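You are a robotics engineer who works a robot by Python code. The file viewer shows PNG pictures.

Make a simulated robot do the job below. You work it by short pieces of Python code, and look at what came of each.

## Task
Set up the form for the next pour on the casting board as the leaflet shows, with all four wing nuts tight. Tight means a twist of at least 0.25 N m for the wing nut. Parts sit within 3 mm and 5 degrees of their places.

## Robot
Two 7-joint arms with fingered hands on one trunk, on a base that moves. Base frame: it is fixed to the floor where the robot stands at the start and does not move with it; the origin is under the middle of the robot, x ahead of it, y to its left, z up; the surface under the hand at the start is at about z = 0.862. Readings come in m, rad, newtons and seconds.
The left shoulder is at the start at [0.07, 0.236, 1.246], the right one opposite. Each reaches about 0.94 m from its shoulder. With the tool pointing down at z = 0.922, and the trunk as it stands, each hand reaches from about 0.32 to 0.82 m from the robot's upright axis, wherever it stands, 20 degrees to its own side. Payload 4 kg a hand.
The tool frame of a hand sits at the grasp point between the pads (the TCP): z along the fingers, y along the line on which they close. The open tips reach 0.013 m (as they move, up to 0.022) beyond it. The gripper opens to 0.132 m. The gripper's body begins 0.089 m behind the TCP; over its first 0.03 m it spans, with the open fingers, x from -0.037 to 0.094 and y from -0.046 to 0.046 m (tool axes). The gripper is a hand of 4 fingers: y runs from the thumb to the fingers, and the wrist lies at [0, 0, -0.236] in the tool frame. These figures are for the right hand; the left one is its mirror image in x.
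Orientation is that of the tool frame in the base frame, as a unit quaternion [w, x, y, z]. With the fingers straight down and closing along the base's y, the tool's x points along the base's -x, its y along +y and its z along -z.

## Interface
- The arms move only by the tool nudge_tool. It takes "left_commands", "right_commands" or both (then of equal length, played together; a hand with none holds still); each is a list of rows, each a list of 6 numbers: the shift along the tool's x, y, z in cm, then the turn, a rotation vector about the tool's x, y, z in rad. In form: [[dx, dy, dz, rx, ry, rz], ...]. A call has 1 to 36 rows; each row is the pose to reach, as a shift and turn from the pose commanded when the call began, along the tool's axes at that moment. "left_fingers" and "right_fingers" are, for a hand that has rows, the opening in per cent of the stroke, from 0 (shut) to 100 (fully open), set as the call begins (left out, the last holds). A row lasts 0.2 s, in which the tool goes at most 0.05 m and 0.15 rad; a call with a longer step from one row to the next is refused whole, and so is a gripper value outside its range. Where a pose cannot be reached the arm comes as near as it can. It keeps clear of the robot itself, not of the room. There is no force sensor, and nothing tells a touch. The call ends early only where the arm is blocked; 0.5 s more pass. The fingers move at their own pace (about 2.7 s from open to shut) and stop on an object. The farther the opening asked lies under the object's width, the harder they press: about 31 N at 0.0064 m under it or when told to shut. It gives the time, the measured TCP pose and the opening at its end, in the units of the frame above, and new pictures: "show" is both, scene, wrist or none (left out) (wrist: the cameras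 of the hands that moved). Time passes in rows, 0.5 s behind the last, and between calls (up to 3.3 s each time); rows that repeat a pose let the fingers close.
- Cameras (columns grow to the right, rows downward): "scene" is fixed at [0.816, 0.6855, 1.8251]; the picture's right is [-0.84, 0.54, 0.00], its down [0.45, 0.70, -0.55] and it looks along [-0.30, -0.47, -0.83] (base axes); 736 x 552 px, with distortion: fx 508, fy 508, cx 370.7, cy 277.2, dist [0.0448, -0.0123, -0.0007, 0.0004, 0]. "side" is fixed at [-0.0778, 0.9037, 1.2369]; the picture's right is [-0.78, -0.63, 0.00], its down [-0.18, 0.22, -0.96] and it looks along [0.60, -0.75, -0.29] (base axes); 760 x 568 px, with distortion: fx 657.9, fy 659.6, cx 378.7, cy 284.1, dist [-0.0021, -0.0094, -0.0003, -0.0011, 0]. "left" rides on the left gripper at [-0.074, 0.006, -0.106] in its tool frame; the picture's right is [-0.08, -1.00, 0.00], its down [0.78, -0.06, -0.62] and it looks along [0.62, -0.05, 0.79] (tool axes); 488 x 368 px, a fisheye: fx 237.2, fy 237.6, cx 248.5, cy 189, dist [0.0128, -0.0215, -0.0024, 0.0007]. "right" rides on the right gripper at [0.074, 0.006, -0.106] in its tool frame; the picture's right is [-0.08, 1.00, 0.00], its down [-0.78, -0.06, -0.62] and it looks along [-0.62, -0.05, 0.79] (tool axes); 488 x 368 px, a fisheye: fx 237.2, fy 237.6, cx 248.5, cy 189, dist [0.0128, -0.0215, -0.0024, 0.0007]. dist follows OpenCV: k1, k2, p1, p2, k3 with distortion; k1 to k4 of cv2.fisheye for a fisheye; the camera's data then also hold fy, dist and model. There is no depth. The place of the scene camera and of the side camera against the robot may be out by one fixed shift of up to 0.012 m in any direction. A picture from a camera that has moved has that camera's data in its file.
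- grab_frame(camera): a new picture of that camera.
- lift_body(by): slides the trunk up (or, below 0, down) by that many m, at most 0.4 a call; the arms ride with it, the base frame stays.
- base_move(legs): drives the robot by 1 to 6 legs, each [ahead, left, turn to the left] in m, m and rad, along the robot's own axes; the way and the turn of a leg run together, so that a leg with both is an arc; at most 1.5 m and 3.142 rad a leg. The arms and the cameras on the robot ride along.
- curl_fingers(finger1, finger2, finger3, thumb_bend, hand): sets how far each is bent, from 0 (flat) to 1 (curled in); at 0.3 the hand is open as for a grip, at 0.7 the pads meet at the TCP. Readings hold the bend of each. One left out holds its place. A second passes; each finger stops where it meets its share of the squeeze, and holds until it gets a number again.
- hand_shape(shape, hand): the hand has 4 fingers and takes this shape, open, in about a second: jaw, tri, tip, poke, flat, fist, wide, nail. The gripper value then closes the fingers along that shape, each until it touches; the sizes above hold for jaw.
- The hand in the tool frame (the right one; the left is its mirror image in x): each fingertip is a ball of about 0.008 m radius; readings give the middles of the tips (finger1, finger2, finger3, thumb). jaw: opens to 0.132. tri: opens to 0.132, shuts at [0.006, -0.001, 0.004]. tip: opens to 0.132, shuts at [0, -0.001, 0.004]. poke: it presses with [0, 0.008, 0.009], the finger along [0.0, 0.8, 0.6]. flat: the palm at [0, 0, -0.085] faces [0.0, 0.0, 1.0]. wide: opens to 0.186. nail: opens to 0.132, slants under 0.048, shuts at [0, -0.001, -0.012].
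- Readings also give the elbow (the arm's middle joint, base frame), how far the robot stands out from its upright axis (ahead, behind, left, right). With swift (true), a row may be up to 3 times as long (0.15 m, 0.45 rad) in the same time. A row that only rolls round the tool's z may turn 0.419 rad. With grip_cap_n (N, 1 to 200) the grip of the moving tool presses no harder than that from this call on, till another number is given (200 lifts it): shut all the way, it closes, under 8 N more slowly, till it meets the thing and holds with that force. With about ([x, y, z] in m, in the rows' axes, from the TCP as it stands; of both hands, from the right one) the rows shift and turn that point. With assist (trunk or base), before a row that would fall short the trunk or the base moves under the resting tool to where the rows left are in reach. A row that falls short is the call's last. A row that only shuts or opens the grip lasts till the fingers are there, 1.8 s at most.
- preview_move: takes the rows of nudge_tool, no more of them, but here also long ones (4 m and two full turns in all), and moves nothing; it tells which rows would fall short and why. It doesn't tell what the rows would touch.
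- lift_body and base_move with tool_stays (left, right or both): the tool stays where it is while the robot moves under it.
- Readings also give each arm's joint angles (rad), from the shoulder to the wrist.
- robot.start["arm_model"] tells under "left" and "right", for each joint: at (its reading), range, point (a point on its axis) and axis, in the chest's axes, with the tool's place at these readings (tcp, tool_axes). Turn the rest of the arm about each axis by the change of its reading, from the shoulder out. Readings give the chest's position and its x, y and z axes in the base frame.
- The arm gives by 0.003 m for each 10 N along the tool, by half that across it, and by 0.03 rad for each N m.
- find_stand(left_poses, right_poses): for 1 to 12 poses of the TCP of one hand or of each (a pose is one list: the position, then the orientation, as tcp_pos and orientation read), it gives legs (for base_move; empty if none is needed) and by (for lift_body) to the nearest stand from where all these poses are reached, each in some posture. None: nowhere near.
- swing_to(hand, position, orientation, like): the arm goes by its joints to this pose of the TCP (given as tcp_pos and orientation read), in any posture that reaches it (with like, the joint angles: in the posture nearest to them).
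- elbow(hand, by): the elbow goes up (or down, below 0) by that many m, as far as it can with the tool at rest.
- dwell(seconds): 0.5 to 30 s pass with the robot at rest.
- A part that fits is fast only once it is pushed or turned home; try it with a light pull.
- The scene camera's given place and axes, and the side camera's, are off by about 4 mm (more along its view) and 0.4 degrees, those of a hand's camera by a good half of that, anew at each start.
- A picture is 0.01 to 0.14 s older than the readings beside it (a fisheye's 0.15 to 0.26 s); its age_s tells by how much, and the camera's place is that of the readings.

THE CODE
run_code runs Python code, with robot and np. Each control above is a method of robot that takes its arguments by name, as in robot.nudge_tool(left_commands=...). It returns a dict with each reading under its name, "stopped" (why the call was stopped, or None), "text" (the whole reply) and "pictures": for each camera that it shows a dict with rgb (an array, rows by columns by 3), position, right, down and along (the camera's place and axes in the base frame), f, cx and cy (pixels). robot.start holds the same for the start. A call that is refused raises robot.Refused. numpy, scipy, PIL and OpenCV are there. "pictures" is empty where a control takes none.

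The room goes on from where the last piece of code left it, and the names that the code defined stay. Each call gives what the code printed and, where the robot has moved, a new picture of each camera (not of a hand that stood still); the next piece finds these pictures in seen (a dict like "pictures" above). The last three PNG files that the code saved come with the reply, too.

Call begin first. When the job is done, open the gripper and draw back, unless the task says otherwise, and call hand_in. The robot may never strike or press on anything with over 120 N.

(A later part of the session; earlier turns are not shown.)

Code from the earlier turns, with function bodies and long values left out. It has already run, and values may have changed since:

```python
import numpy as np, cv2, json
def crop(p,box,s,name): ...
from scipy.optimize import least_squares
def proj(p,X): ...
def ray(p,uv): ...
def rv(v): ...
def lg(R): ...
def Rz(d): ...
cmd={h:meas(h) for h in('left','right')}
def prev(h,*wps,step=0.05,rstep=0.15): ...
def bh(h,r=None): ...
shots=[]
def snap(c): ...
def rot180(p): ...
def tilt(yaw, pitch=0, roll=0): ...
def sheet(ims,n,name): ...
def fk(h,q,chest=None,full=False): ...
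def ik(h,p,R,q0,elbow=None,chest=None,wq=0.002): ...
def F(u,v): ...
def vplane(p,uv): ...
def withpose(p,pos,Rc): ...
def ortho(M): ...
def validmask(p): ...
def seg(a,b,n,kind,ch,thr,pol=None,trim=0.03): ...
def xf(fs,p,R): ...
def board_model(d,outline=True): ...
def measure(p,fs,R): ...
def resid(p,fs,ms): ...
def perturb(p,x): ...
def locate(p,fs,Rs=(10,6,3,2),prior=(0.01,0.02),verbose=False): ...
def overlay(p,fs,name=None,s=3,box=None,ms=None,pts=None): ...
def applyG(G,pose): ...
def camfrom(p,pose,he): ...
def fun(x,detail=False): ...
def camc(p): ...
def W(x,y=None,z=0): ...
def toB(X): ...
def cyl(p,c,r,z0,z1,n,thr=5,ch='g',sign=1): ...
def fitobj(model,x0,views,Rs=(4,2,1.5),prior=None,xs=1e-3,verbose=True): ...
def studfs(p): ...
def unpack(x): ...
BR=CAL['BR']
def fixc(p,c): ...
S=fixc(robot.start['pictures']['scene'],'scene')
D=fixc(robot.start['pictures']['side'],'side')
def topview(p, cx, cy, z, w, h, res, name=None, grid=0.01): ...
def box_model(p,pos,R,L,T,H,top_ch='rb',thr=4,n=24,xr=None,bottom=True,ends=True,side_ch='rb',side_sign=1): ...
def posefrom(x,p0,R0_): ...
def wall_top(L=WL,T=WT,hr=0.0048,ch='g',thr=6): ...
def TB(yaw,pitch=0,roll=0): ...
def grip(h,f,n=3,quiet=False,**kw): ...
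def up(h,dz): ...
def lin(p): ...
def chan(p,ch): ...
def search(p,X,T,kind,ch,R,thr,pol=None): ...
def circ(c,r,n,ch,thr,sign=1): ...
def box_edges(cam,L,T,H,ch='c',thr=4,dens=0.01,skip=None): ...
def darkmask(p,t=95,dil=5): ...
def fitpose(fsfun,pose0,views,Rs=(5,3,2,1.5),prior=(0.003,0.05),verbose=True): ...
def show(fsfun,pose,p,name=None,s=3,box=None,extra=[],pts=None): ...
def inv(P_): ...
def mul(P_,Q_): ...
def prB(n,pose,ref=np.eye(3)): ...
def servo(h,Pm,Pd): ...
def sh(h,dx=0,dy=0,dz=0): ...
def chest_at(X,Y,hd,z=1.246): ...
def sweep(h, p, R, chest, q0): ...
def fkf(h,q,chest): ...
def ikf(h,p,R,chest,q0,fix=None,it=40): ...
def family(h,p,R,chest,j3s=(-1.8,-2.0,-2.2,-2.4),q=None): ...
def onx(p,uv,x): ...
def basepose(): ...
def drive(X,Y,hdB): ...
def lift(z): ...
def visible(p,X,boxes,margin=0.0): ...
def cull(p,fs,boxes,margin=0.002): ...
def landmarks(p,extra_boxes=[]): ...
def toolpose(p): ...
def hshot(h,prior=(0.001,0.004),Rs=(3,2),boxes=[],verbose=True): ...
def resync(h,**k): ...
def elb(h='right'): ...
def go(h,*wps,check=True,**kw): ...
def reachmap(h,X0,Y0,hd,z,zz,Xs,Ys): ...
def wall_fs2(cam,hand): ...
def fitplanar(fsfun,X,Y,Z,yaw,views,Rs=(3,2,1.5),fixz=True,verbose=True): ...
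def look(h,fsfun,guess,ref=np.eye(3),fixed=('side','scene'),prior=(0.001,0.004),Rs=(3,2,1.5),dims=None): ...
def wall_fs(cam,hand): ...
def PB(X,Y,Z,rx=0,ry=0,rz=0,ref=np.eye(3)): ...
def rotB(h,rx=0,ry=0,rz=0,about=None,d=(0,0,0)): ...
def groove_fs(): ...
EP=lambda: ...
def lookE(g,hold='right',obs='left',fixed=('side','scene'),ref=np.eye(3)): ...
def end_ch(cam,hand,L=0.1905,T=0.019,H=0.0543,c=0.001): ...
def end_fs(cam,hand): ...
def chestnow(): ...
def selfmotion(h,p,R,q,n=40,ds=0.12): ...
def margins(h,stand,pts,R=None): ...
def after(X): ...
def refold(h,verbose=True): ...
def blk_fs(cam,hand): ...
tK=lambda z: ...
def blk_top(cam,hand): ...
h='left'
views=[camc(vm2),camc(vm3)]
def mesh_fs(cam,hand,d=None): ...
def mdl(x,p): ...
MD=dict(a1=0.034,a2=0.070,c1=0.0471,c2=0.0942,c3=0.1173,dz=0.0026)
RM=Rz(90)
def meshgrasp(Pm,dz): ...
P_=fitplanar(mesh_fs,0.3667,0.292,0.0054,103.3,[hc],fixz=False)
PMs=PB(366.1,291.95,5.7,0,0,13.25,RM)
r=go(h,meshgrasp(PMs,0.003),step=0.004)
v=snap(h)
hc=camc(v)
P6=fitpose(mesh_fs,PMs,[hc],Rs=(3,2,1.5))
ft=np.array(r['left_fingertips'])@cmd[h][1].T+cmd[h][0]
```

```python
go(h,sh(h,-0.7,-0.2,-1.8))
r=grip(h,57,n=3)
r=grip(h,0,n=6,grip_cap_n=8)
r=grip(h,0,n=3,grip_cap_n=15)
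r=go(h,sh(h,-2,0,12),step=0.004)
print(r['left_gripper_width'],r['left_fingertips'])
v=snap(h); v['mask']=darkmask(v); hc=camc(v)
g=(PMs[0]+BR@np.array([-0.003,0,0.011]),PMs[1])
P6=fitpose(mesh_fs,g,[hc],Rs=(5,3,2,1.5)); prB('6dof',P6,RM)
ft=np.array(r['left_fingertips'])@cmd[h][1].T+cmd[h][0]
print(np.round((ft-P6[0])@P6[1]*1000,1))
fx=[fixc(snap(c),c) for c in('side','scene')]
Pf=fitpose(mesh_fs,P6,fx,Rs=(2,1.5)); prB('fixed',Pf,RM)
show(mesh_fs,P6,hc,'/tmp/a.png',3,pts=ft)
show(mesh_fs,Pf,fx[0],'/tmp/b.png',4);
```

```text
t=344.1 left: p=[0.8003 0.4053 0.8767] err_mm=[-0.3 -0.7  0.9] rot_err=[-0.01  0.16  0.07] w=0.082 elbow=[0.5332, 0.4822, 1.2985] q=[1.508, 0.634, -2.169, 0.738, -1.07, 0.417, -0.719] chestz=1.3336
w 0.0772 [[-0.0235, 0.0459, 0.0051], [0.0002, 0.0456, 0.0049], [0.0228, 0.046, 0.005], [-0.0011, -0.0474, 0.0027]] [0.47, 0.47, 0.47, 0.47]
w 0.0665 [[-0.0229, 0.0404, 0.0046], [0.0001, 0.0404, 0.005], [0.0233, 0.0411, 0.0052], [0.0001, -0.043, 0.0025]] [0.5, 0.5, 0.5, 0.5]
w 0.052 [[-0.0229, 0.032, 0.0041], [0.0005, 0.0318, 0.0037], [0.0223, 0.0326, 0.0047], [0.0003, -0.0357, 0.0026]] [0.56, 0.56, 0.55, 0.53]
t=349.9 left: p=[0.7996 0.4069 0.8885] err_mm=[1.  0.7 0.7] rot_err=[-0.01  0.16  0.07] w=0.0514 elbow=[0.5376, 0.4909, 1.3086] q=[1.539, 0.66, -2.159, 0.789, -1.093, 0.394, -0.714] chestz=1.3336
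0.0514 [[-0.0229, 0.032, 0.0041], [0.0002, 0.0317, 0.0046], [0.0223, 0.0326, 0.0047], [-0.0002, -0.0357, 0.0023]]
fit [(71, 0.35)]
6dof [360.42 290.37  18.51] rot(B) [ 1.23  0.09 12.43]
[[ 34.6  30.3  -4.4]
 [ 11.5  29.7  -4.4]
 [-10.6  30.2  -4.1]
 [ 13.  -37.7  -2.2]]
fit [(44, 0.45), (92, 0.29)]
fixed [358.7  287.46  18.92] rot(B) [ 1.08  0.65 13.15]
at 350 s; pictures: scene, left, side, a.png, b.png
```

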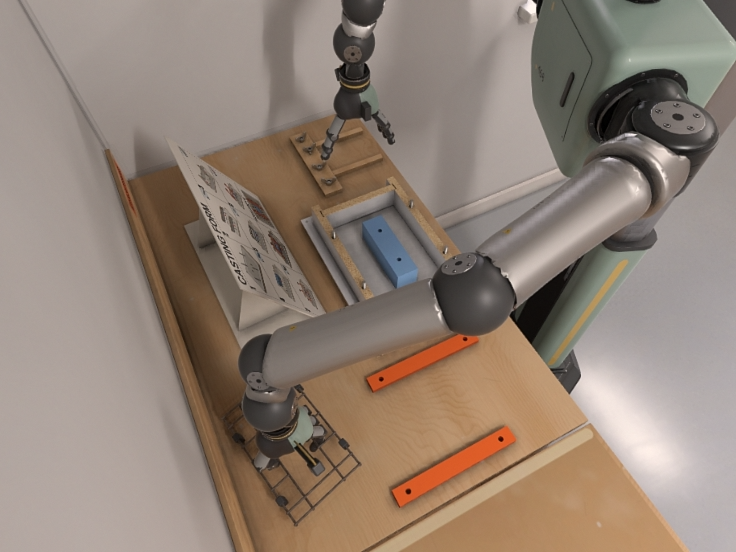

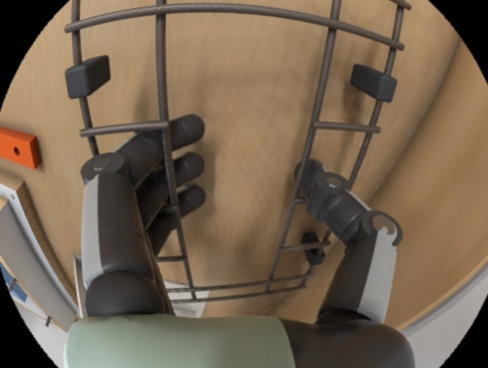

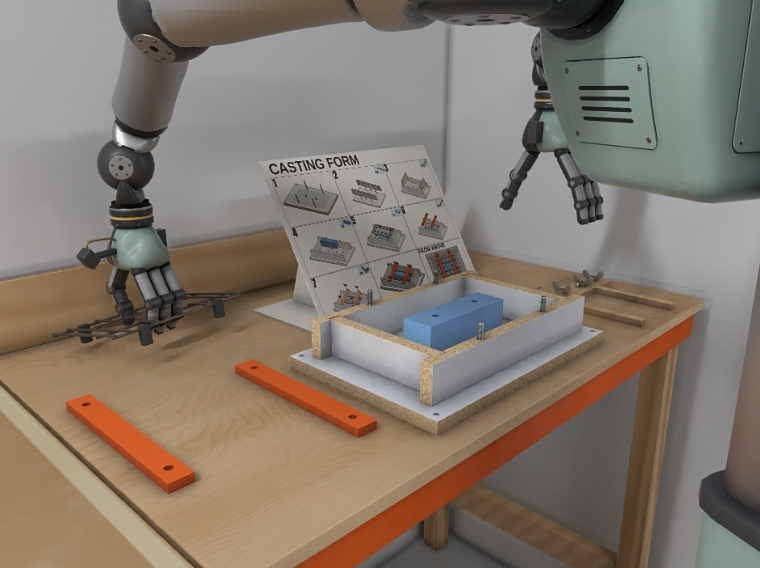

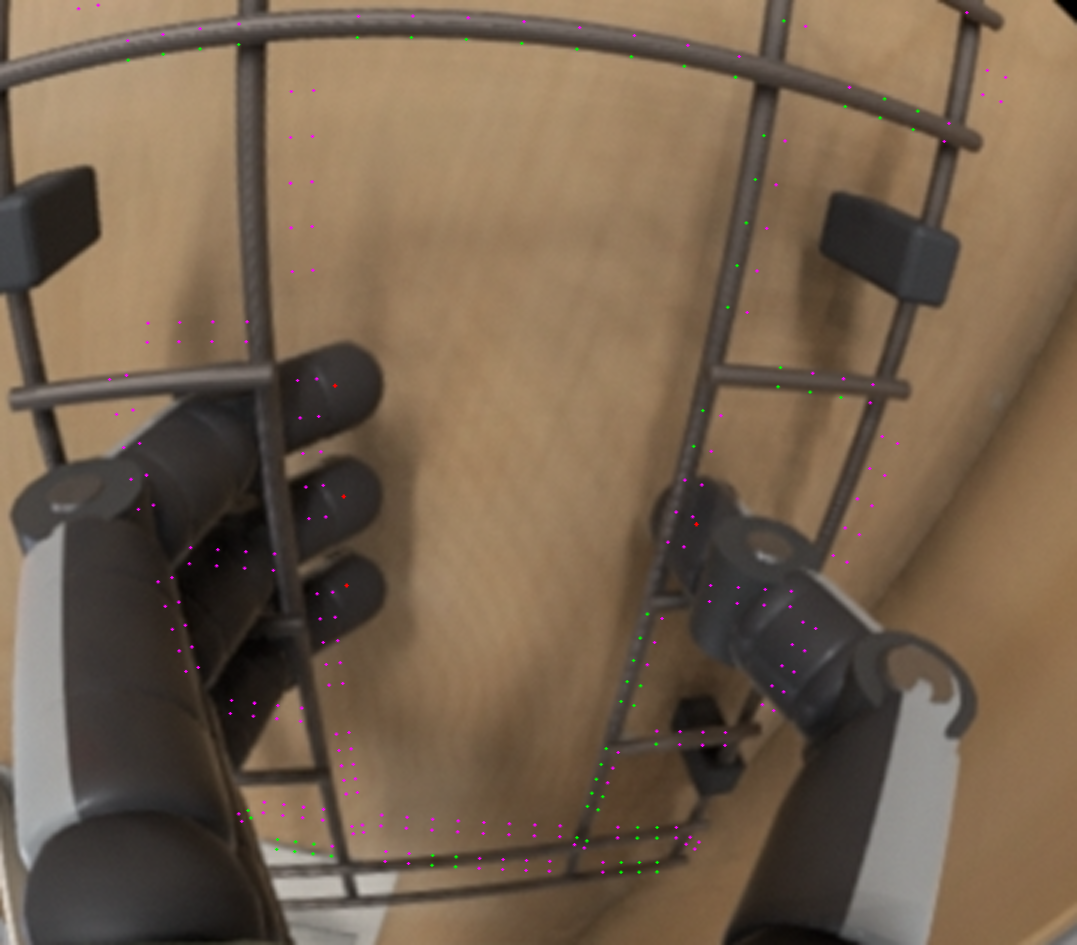

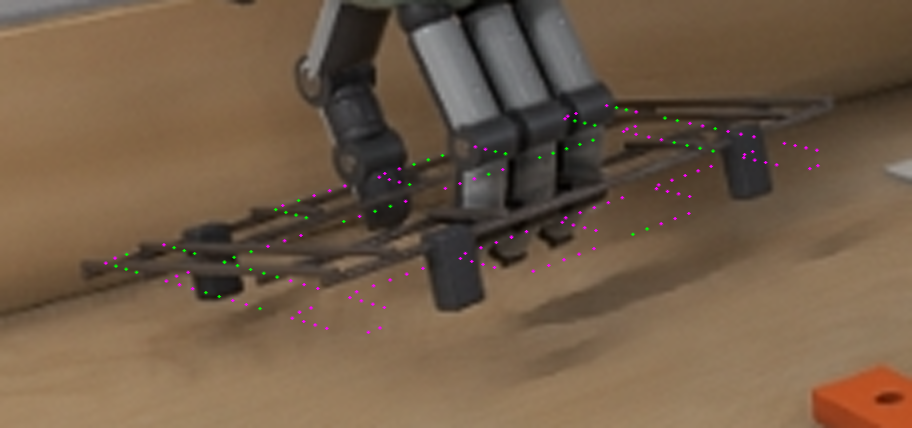

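```python
r=go(h,sh(h,0,0,-12),step=0.003)
for f in (43,46.5,50,53.5,57,62):
    r=grip(h,f,n=3,grip_cap_n=8)
v=snap(h); v['mask']=darkmask(v); hc=camc(v)
P6=fitpose(mesh_fs,PMs,[hc],Rs=(8,5,3,2,1.5)); prB('6dof',P6,RM)
ft=np.array(r['left_fingertips'])@cmd[h][1].T+cmd[h][0]
print(np.round((ft-P6[0])@P6[1]*1000,1))
fx=[fixc(snap(c),c) for c in('side','scene')]
Pf=fitpose(mesh_fs,P6,fx,Rs=(2,1.5)); prB('fixed',Pf,RM)
show(mesh_fs,P6,hc,'/tmp/a.png',3,pts=ft)
show(mesh_fs,Pf,fx[0],'/tmp/b.png',4);
```

```text
t=351.0 left: p=[0.7963 0.4055 0.8762] err_mm=[-2.3 -0.7  0.4] rot_err=[-0.    0.   -0.09] w=0.0513 elbow=[0.5329, 0.4878, 1.2985] q=[1.513, 0.654, -2.155, 0.777, -1.07, 0.391, -0.71] chestz=1.3336
w 0.0571 [[-0.0229, 0.0345, 0.0044], [0.0, 0.0359, 0.0051], [0.0225, 0.0352, 0.0057], [0.0004, -0.0386, 0.003]] [0.54, 0.54, 0.54, 0.52]
w 0.0618 [[-0.0226, 0.0385, 0.0049], [0.0002, 0.0385, 0.0051], [0.0232, 0.0378, 0.0045], [0.0002, -0.0414, 0.0011]] [0.52, 0.52, 0.52, 0.5]
w 0.0664 [[-0.0235, 0.0404, 0.0051], [0.0011, 0.0407, 0.0051], [0.023, 0.0413, 0.0048], [-0.0004, -0.0427, 0.0039]] [0.5, 0.5, 0.5, 0.5]
w 0.0709 [[-0.0232, 0.0434, 0.0055], [0.0004, 0.043, 0.0049], [0.0231, 0.0437, 0.0046], [0.0003, -0.0452, 0.0039]] [0.49, 0.49, 0.49, 0.48]
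w 0.0749 [[-0.0237, 0.0452, 0.0049], [0.0, 0.0449, 0.0057], [0.0237, 0.0449, 0.005], [-0.0005, -0.0474, 0.0032]] [0.47, 0.47, 0.47, 0.48]
w 0.0801 [[-0.0222, 0.049, 0.0052], [-0.0003, 0.0487, 0.0053], [0.0231, 0.0496, 0.0051], [-0.0006, -0.05, 0.0041]] [0.45, 0.45, 0.45, 0.46]
fit [(182, 0.26)]
6dof [363.72 290.92   4.9 ] rot(B) [ 0.08  0.13 12.32]
[[ 33.9  50.7  -3.4]
 [ 12.   50.   -3.4]
 [-11.4  50.5  -3.2]
 [ 13.9 -48.7  -2. ]]
fit [(133, 0.21), (101, 0.15)]
fixed [363.1  289.42   4.39] rot(B) [-0.03  0.06 12.33]
at 358 s; pictures: scene, left, side, a.png, b.png
```

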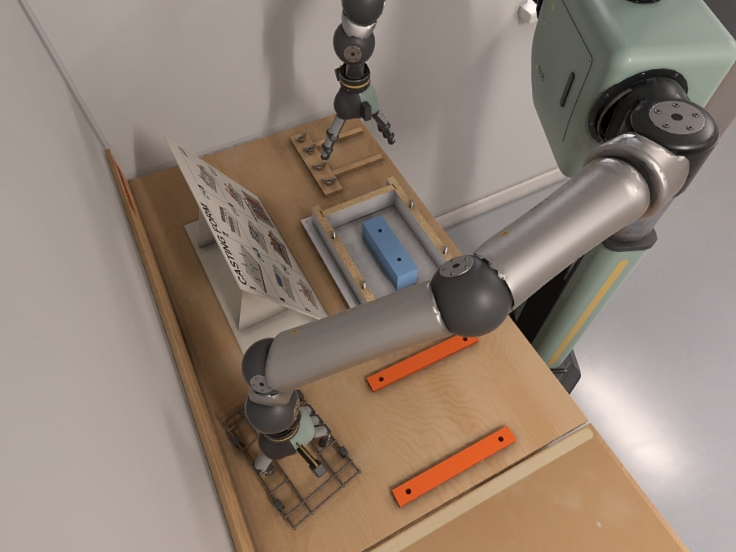

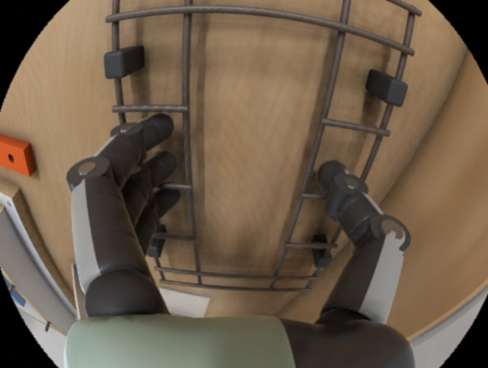

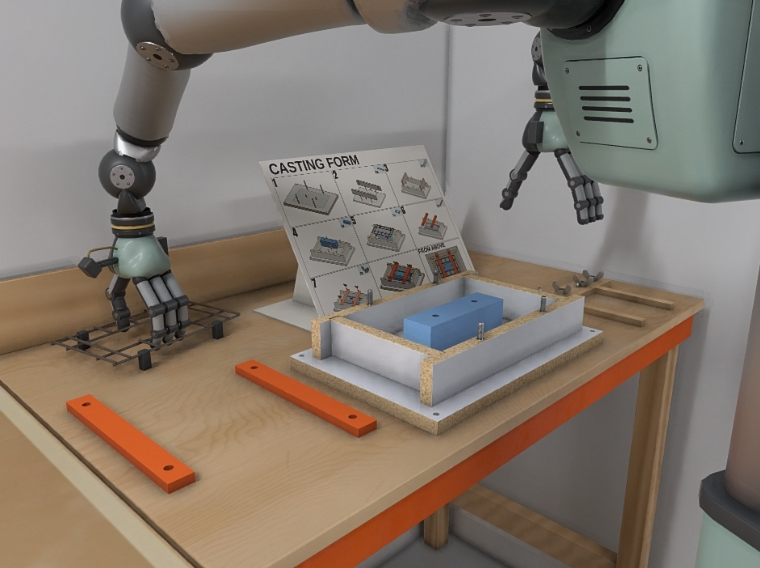

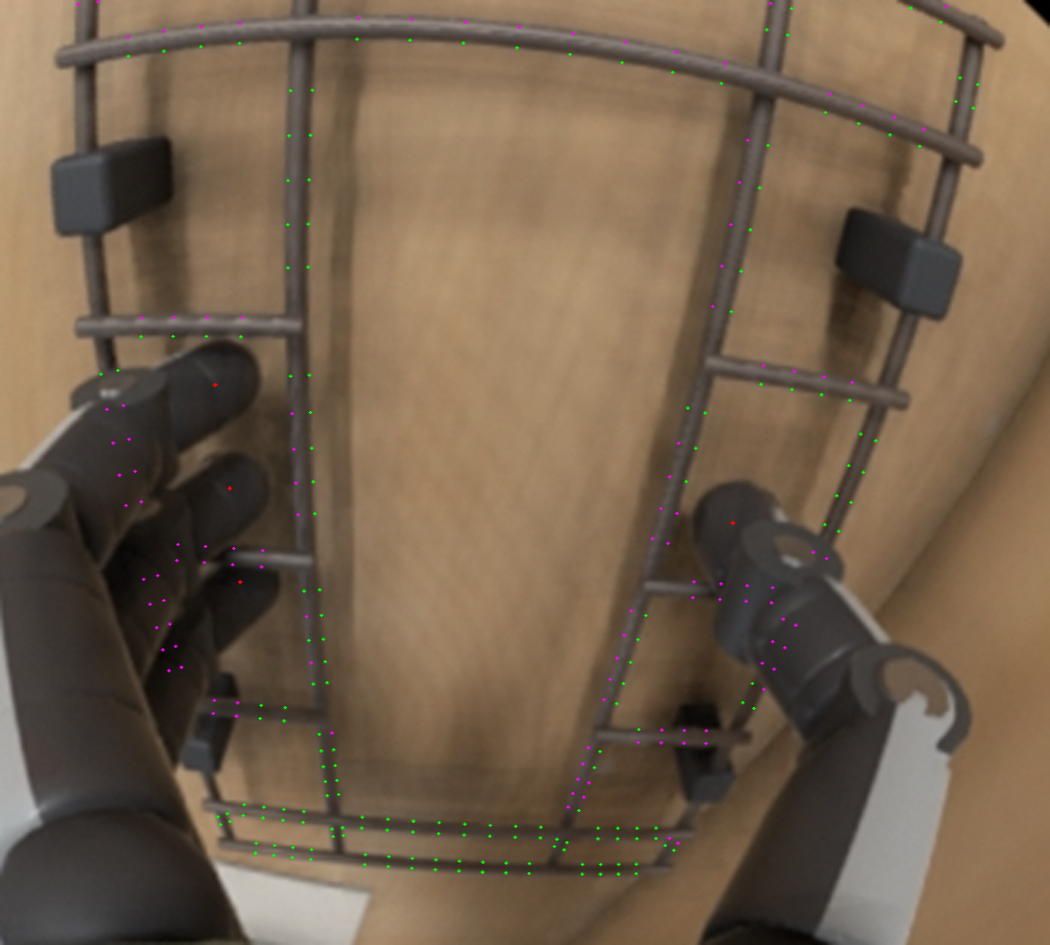

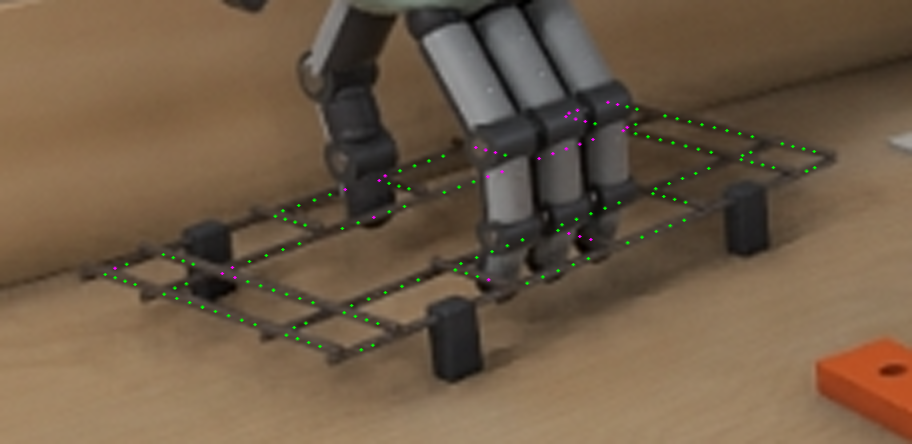

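```python
PMs=P6
g=meshgrasp(PMs,0.0022)
print(np.round(1000*BR.T@(g[0]-cmd[h][0]),1))
go(h,g)
r=grip(h,56,n=3,grip_cap_n=8)
r=grip(h,51.3,n=5,grip_cap_n=8)
r=go(h,sh(h,-2,0,12),step=0.004)
print(r['left_gripper_width'],r['left_fingertips'])
v=snap(h); v['mask']=darkmask(v); hc=camc(v)
g=(PMs[0]+BR@np.array([-0.002,0,0.013]),PMs[1])
P6=fitpose(mesh_fs,g,[hc],Rs=(8,5,3,2,1.5)); prB('6dof',P6,RM)
ft=np.array(r['left_fingertips'])@cmd[h][1].T+cmd[h][0]
print(np.round((ft-P6[0])@P6[1]*1000,1))
fx=[fixc(snap(c),c) for c in('side','scene')]
Pf=fitpose(mesh_fs,P6,fx,Rs=(2,1.5)); prB('fixed',Pf,RM)
show(mesh_fs,P6,hc,'/tmp/a.png',3,pts=ft)
show(mesh_fs,Pf,fx[0],'/tmp/b.png',4);
```

```text
[ 0.5 -0.8  0.2]
t=358.2 left: p=[0.7982 0.4054 0.8774] err_mm=[-0.8  0.1  1.4] rot_err=[-0.02  0.32 -0.06] w=0.0801 elbow=[0.5351, 0.4871, 1.3] q=[1.513, 0.648, -2.162, 0.764, -1.07, 0.403, -0.728] chestz=1.3336
w 0.0746 [[-0.0228, 0.0446, 0.0051], [0.0004, 0.0447, 0.0046], [0.0233, 0.0451, 0.0051], [0.0012, -0.0465, 0.0033]] [0.48, 0.47, 0.47, 0.47]
w 0.0678 [[-0.0234, 0.0421, 0.0056], [0.0004, 0.0421, 0.0057], [0.0228, 0.0422, 0.005], [0.0, -0.0431, 0.0032]] [0.49, 0.49, 0.49, 0.5]
t=362.7 left: p=[0.7977 0.4045 0.8874] err_mm=[ 0.7 -1.  -0.6] rot_err=[-0.1   0.24 -0.06] w=0.0677 elbow=[0.5341, 0.4951, 1.307] q=[1.543, 0.67, -2.154, 0.813, -1.093, 0.382, -0.723] chestz=1.3336
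0.0677 [[-0.0233, 0.0413, 0.0051], [0.0003, 0.0417, 0.0051], [0.0226, 0.0431, 0.0055], [0.0002, -0.0441, 0.0035]]
fit [(112, 0.28)]
6dof [362.41 289.44  20.77] rot(B) [ 2.82  1.99 13.57]
[[ 37.   41.6  -9.9]
 [ 13.4  42.5  -8.7]
 [ -8.8  44.4  -8. ]
 [ 11.8 -43.2  -4.6]]
fit [(88, 0.41), (109, 0.11)]
fixed [360.67 286.95  19.67] rot(B) [ 4.52  2.28 12.63]
at 363 s; pictures: scene, left, side, a.png, b.png
```

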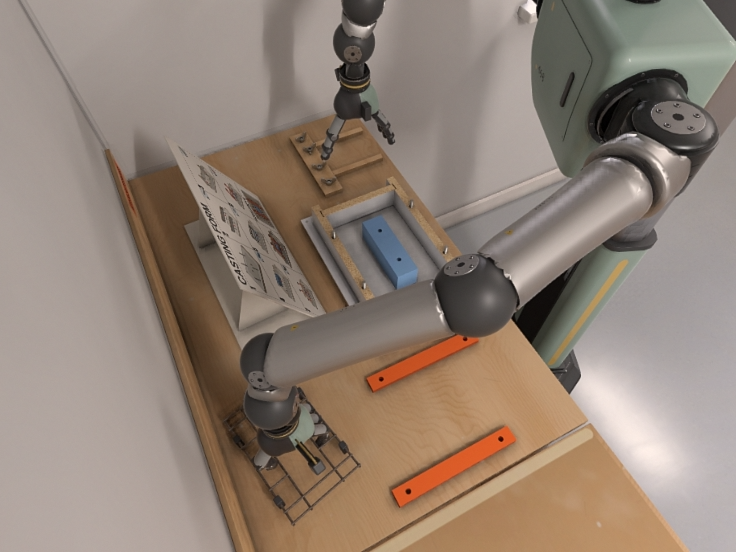

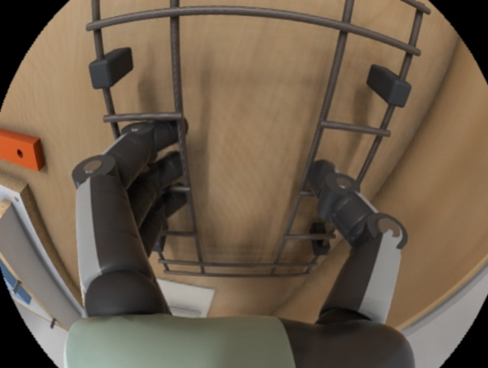

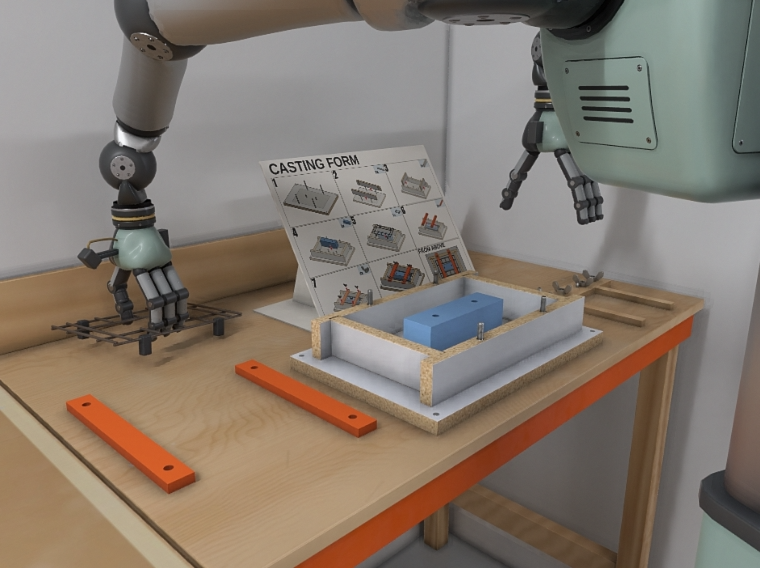

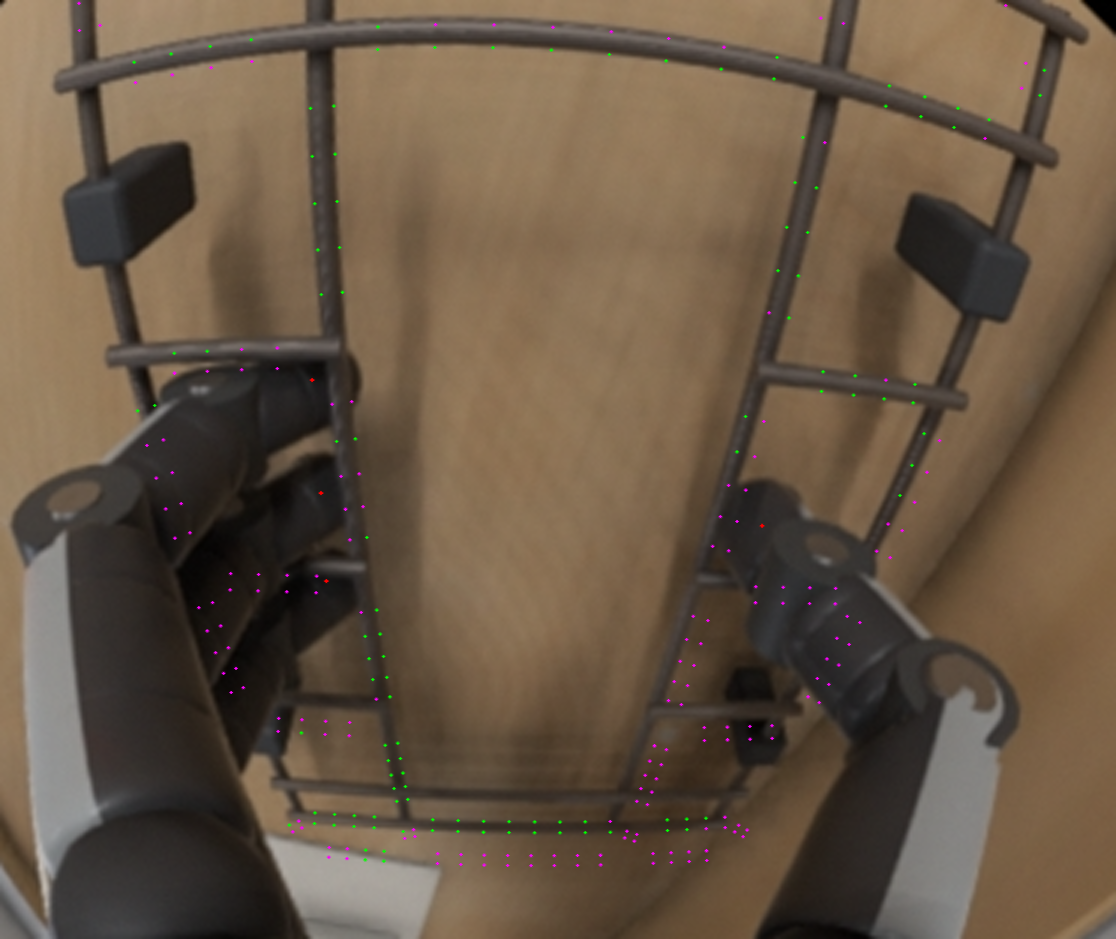

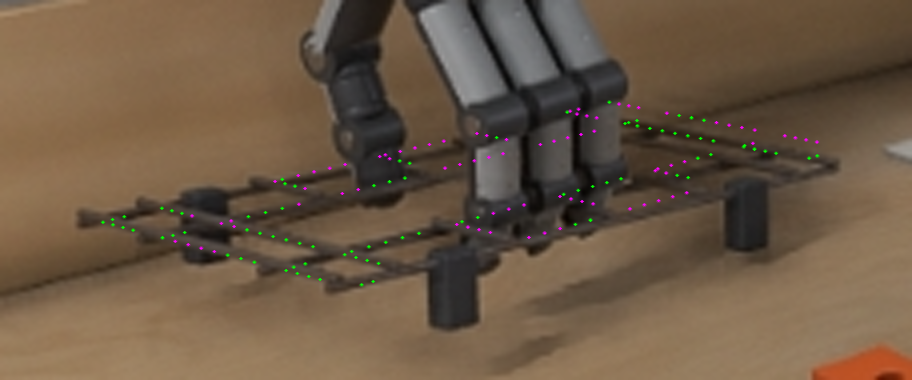

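```python
r=grip(h,48,n=4,grip_cap_n=8)
r=go(h,sh(h,-4,0,8),step=0.004,hold=2)
def meshfit(g,views,Rs=(6,4,3,2,1.5),tries=((0,0),(3,0),(-3,0),(0,3),(0,-3),(3,3),(3,-3),(6,0),(6,4),(0,6))):
    best=None
    for a,b in tries:
        g2=(g[0],BR@rv(np.radians([a,b,0]))@BR.T@g[1])
        P_=fitpose(mesh_fs,g2,views,Rs=Rs,verbose=False)
        sc_=0
        for p in views:
            fs=xf(mesh_fs(P_[1].T@(p['position']-P_[0]),p['model']=='fisheye'),*P_)
            r_=resid(p,fs,measure(p,fs,1.5)); sc_+=(np.abs(r_)<0.8).sum()
        if best is None or sc_>best[0]: best=(sc_,P_)
    print('score',best[0]); return best[1]
v=snap(h); v['mask']=darkmask(v); hc=camc(v)
fx=[fixc(snap(c),c) for c in('side','scene')]
g=(W(0.357,0.289,0.031),BR@rv(np.radians([4,2,0]))@Rz(102.6))
P6=meshfit(g,[hc]); prB('hand',P6,RM)
Pf=meshfit(P6,fx,Rs=(3,2,1.5),tries=((0,0),(2,0),(-2,0),(0,2),(0,-2))); prB('fixed',Pf,RM)
ft=np.array(r['left_fingertips'])@cmd[h][1].T+cmd[h][0]
print(np.round((ft-P6[0])@P6[1]*1000,1))
show(mesh_fs,P6,hc,'/tmp/a.png',3,pts=ft)
show(mesh_fs,Pf,fx[0],'/tmp/b.png',4);
```

```text
w 0.0611 [[-0.0228, 0.0379, 0.0053], [-0.0002, 0.0389, 0.0052], [0.0232, 0.0393, 0.0049], [0.0013, -0.0405, 0.0034]] [0.52, 0.51, 0.51, 0.52]
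t=365.5 left: p=[0.792  0.4057 0.8958] err_mm=[-1.  -0.2 -0.2] rot_err=[-0.18  0.31 -0.06] w=0.0626 elbow=[0.5363, 0.5001, 1.3166] q=[1.564, 0.693, -2.145, 0.857, -1.105, 0.361, -0.714] chestz=1.3336
score 82
hand [360.38 289.37  17.58] rot(B) [-0.32  0.56 10.96]
score 143
fixed [363.91 292.45  17.16] rot(B) [ 0.34 -2.46 11.06]
[[ 35.8  43.4   4.1]
 [ 12.9  42.5   4. ]
 [-10.7  43.    2.9]
 [ 14.3 -36.7   5.7]]
at 366 s; pictures: scene, left, side, a.png, b.png
```

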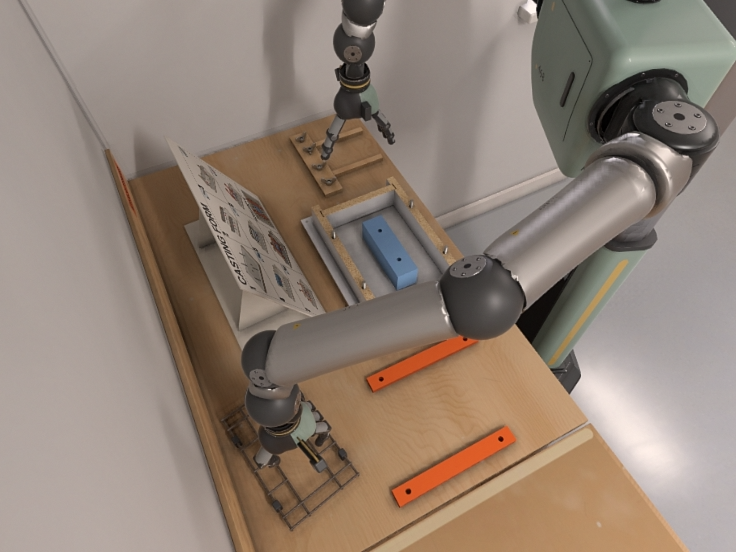

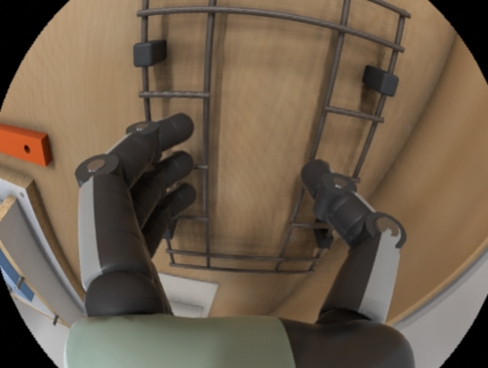

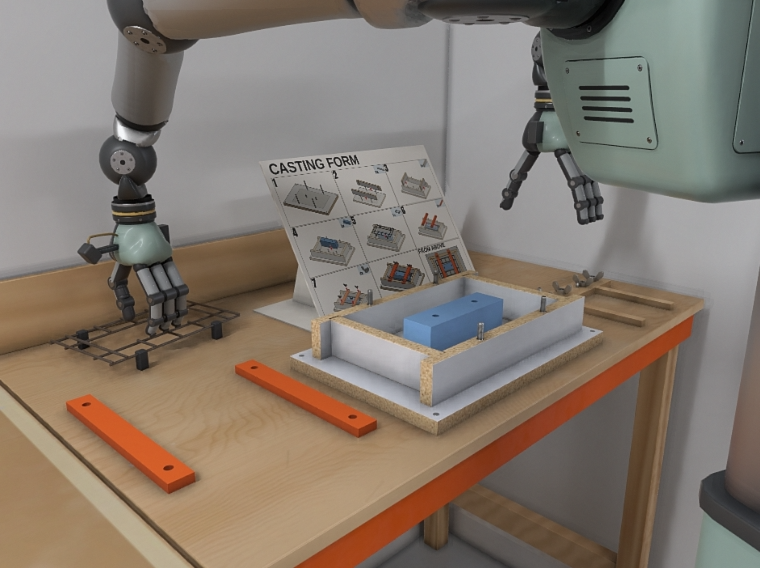

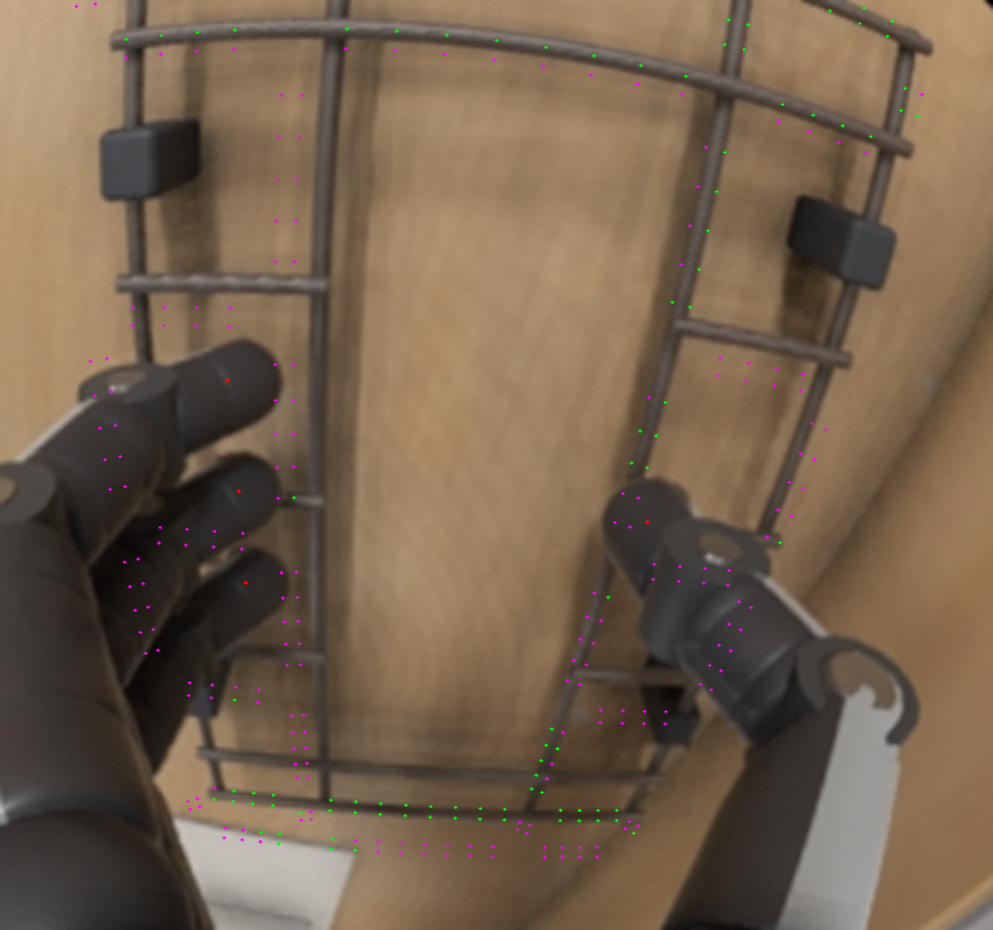

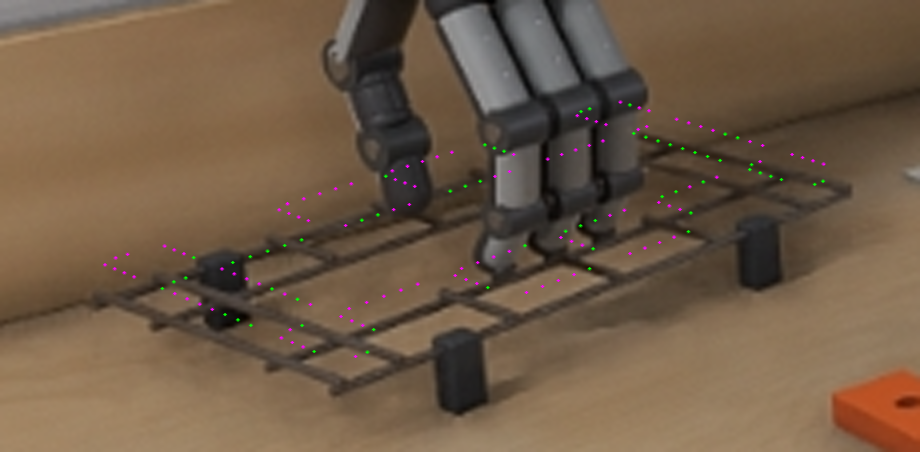

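```python
r=go(h,up(h,0.025),f=62,step=0.01,hold=2)
v=snap(h); v['mask']=darkmask(v); hc=camc(v)
fx=[fixc(snap(c),c) for c in('side','scene')]
Pf=fitplanar(mesh_fs,0.364,0.290,0.0046,101,fx,Rs=(4,3,2,1.5)); prB('fixed',Pf,RM)
P6=meshfit(Pf,[hc],tries=((0,0),)); prB('hand',P6,RM); PMs=P6
print([(s['id'],s['cam']) for s in shots[-24:]])
print(r['left_fingertips'],r['left_bend'])
crop(v,(60,100,220,260),6,'/tmp/a.png'); crop(v,(290,130,430,290),6,'/tmp/b.png'); crop(fx[0],(85,200,215,340),7,'/tmp/c.png')
```

```text
t=366.6 left: p=[0.7911 0.4056 0.9207] err_mm=[-1.9 -0.3 -0.3] rot_err=[-0.18  0.31 -0.06] w=0.0797 elbow=[0.5346, 0.5072, 1.332] q=[1.618, 0.717, -2.136, 0.904, -1.154, 0.351, -0.714] chestz=1.3336
fit [(146, 0.13), (109, 0.15)]
fixed [364.46 290.14   4.6 ] rot(B) [ 0.  0. 11.]
score 169
hand [365.4 292.8   5. ] rot(B) [ 0.32  0.05 11.09]
[(183, 'left'), (184, 'left'), (185, 'left'), (186, 'side'), (187, 'scene'), (188, 'side'), (189, 'left'), (190, 'left'), (191, 'side'), (192, 'left'), (193, 'side'), (194, 'scene'), (195, 'left'), (196, 'side'), (197, 'scene'), (198, 'left'), (199, 'side'), (200, 'scene'), (201, 'left'), (202, 'side'), (203, 'scene'), (204, 'left'), (205, 'side'), (206, 'scene')]
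[[-0.0229, 0.0493, 0.0044], [0.0007, 0.049, 0.0046], [0.0225, 0.0481, 0.0053], [0.0001, -0.0499, 0.0041]] [0.45, 0.45, 0.46, 0.46]
at 367 s; pictures: scene, left, side, a.png, b.png, c.png
```

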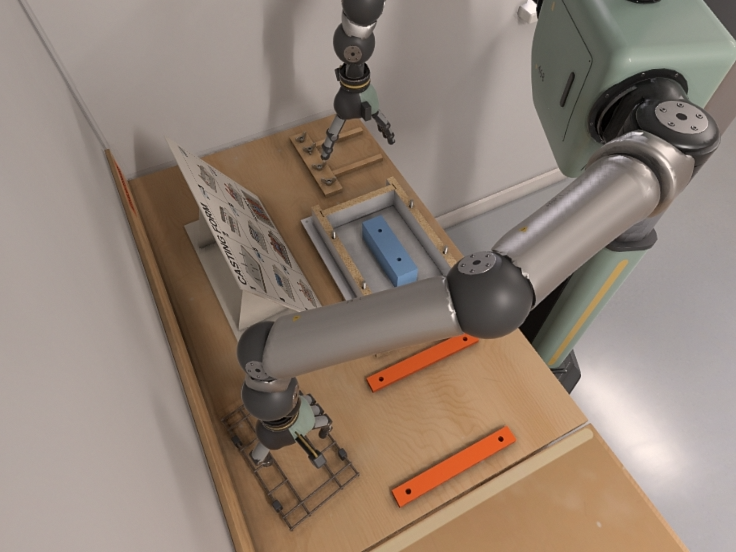

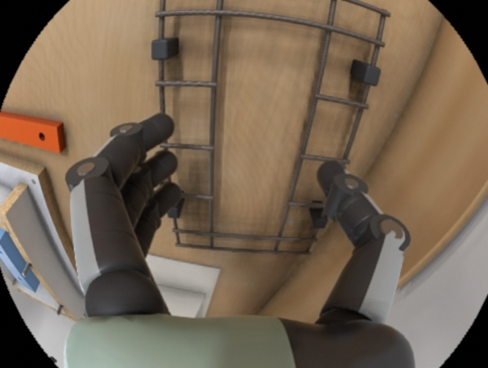

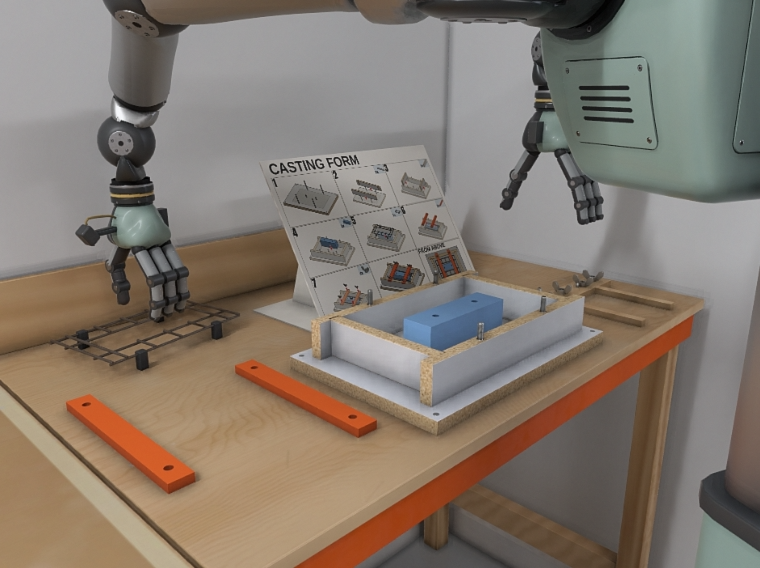

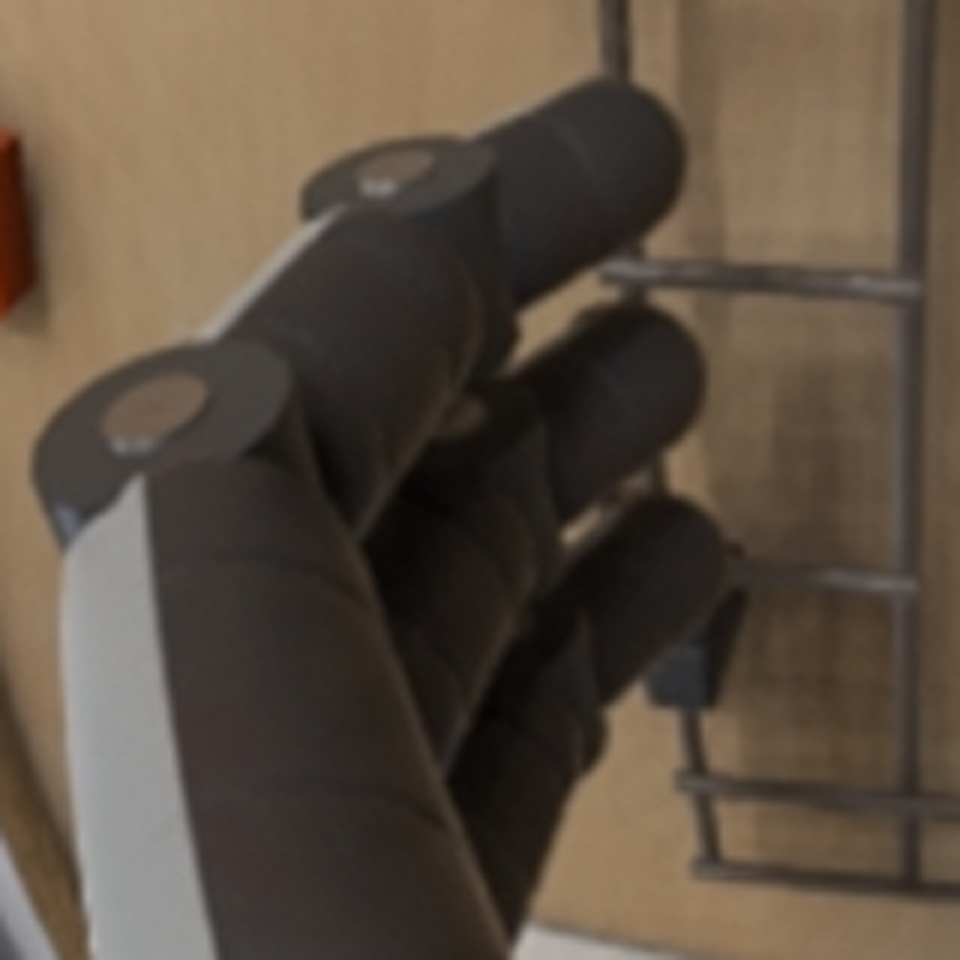

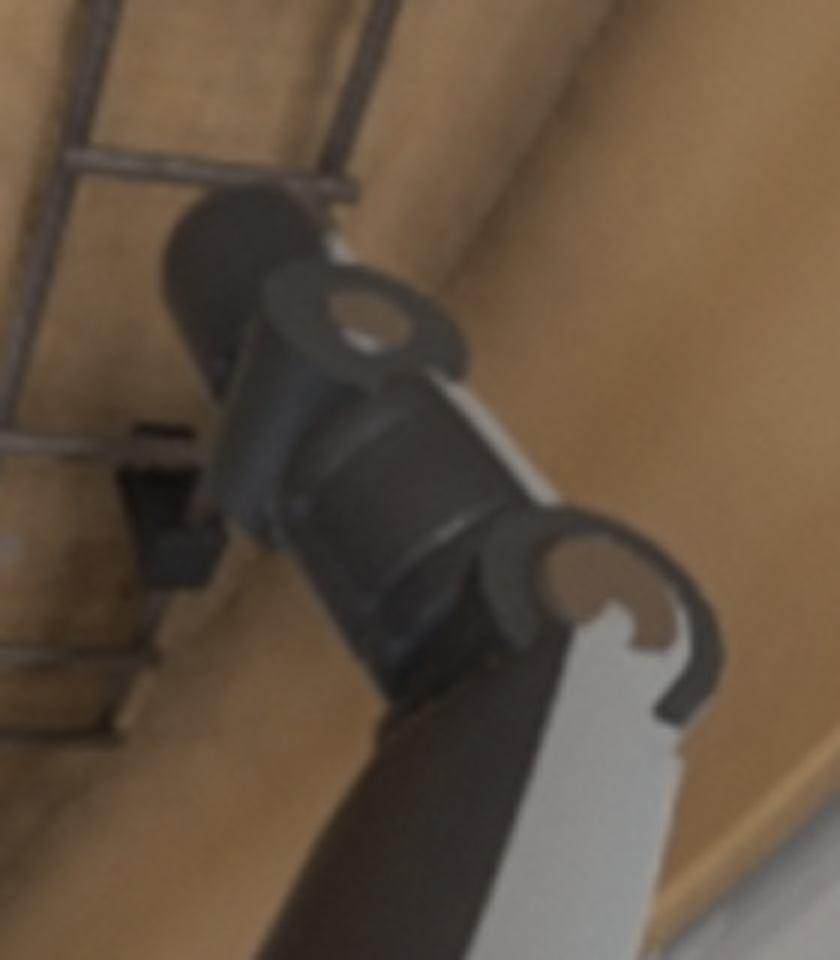

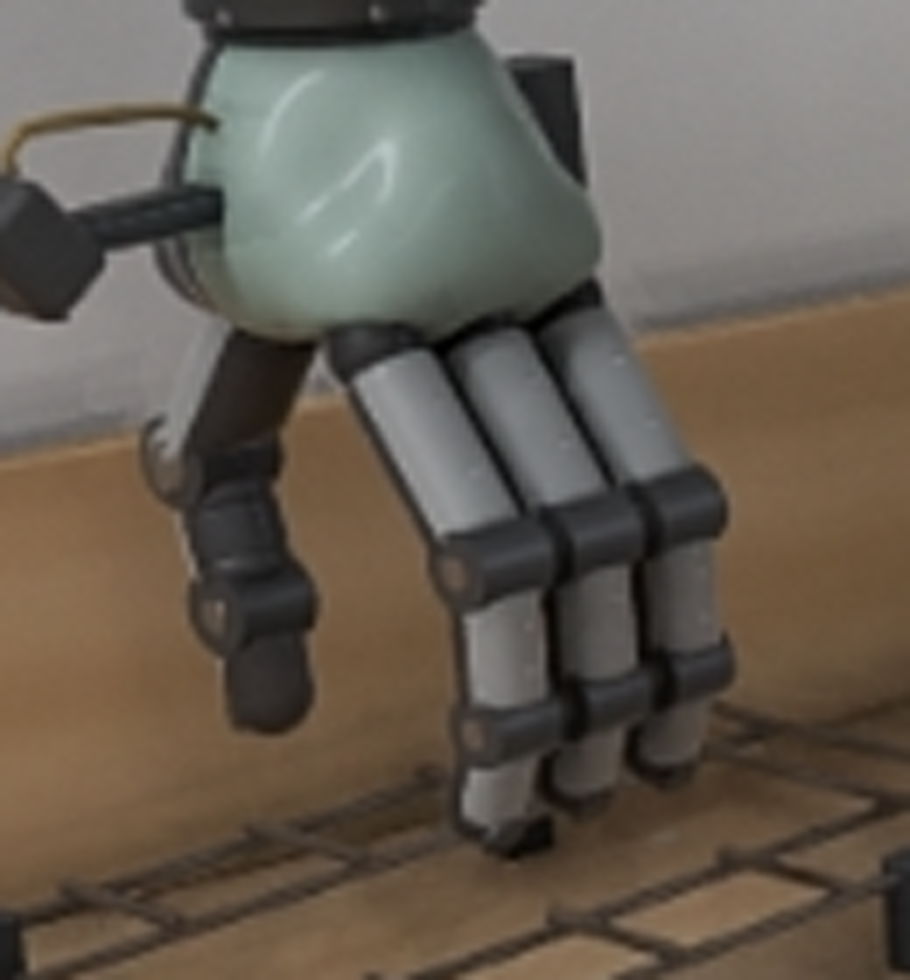

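```python
def tl(P): return np.round(1000*(cmd[h][1].T@(P-cmd[h][0])),1)
def xplane(p,uv,x0):
    d=ray(p,uv); d=d[1] if isinstance(d,tuple) else d
    o=cmd[h][1].T@(p['position']-cmd[h][0]); d=cmd[h][1].T@np.ravel(d)
    return np.round(1000*(o+d*(x0-o[0])/d[0]),1)
for n,a,b,x0 in [('f dist',(126.2,126.7),(152.1,304.6),-0.033),('f mid',(85.7,167.1),(149.6,281.3),-0.034),('t dist',(351.2,182.6),(114.7,287),-0.012),('t mid',(391,227),(107.4,266),-0.013)]:
    print(n,xplane(hc,a,x0),xplane(fx[0],b,x0))
```

```text
(*obs)
f dist [-33.   55.8 -17.3] [-33.   63.4 -16.7]
f mid [-34.   56.  -51.2] [-34.   64.6 -51.2]
t dist [-12.  -50.7 -19.6] [-12.  -46.4 -19.2]
t mid [-13.  -58.9 -50.4] [-13.  -56.4 -50.8]
at 367 s; pictures: none, as the robot has not moved
```

```python
def pnp(p,pts,uvs,g):
    def f(x): return (proj(p,np.array(pts)@(rv(x[3:])@g[1]).T+g[0]+x[:3])-np.array(uvs)).ravel()
    s=least_squares(f,np.zeros(6),x_scale=[1e-3]*3+[1e-2]*3); print('pnp res',np.round(np.abs(s.fun).max(),1))
    return (g[0]+s.x[:3],rv(s.x[3:])@g[1])
a1,a2,c1,c2,c3,dz=[MD[k] for k in('a1','a2','c1','c2','c3','dz')]
for sid,uvs in [(192,[(160.5,10.5),(334,28),(163.5,124.5),(85,131),(317,125),(376,129),(193,291),(270,287)]),
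                (198,[(175,11),(346,27),(179,116),(109,119),(324,124),(386,132),(200,266),(276,266)])]:
    p=shots[sid]; p['mask']=darkmask(p); p.pop('_vm',None); hc_=camc(p)
    pts=[(c2,a1,dz/2),(c2,-a1,dz/2),(c1,a1,dz),(c1,a2,dz),(c1,-a1,dz),(c1,-a2,dz),(-c2,a1,dz/2),(-c2,-a1,dz/2)]
    P_=pnp(hc_,pts,uvs,PMs); prB('pnp',P_,RM)
    P_=fitpose(mesh_fs,P_,[hc_],Rs=(3,2,1.5)); prB('fit',P_,RM)
    T=mul(inv(p['cmd']),P_)
    print('wires in tool',np.round(1000*(np.array([(0.035,a1,0),(0.012,a1,0),(-0.011,a1,0),(0.012,-a1,0)])@T[1].T+T[0]),1))
    show(mesh_fs,P_,hc_,f'/tmp/m{sid}.png',3)
```

```text
pnp res 3.0
pnp [358.61 289.34  30.32] rot(B) [-2.01  9.51 12.95]
fit [(187, 0.22)]
fit [358.54 289.36  28.28] rot(B) [-0.26 10.47 12.89]
wires in tool [[-22.3  37.5 -16.1]
 [  0.7  37.6 -15.7]
 [ 23.7  37.8 -15.3]
 [  1.  -29.3  -3.4]]
pnp res 1.5
pnp [361.45 290.17  18.25] rot(B) [ 5.3   3.11 12.55]
fit [(189, 0.22)]
fit [361.02 290.55  16.78] rot(B) [ 6.36  2.89 12.56]
wires in tool [[-22.7  33.8  -3. ]
 [  0.1  33.8  -0.3]
 [ 23.   33.7   2.3]
 [ -0.3 -34.2   2.2]]
at 367 s; pictures: m192.png, m198.png
```

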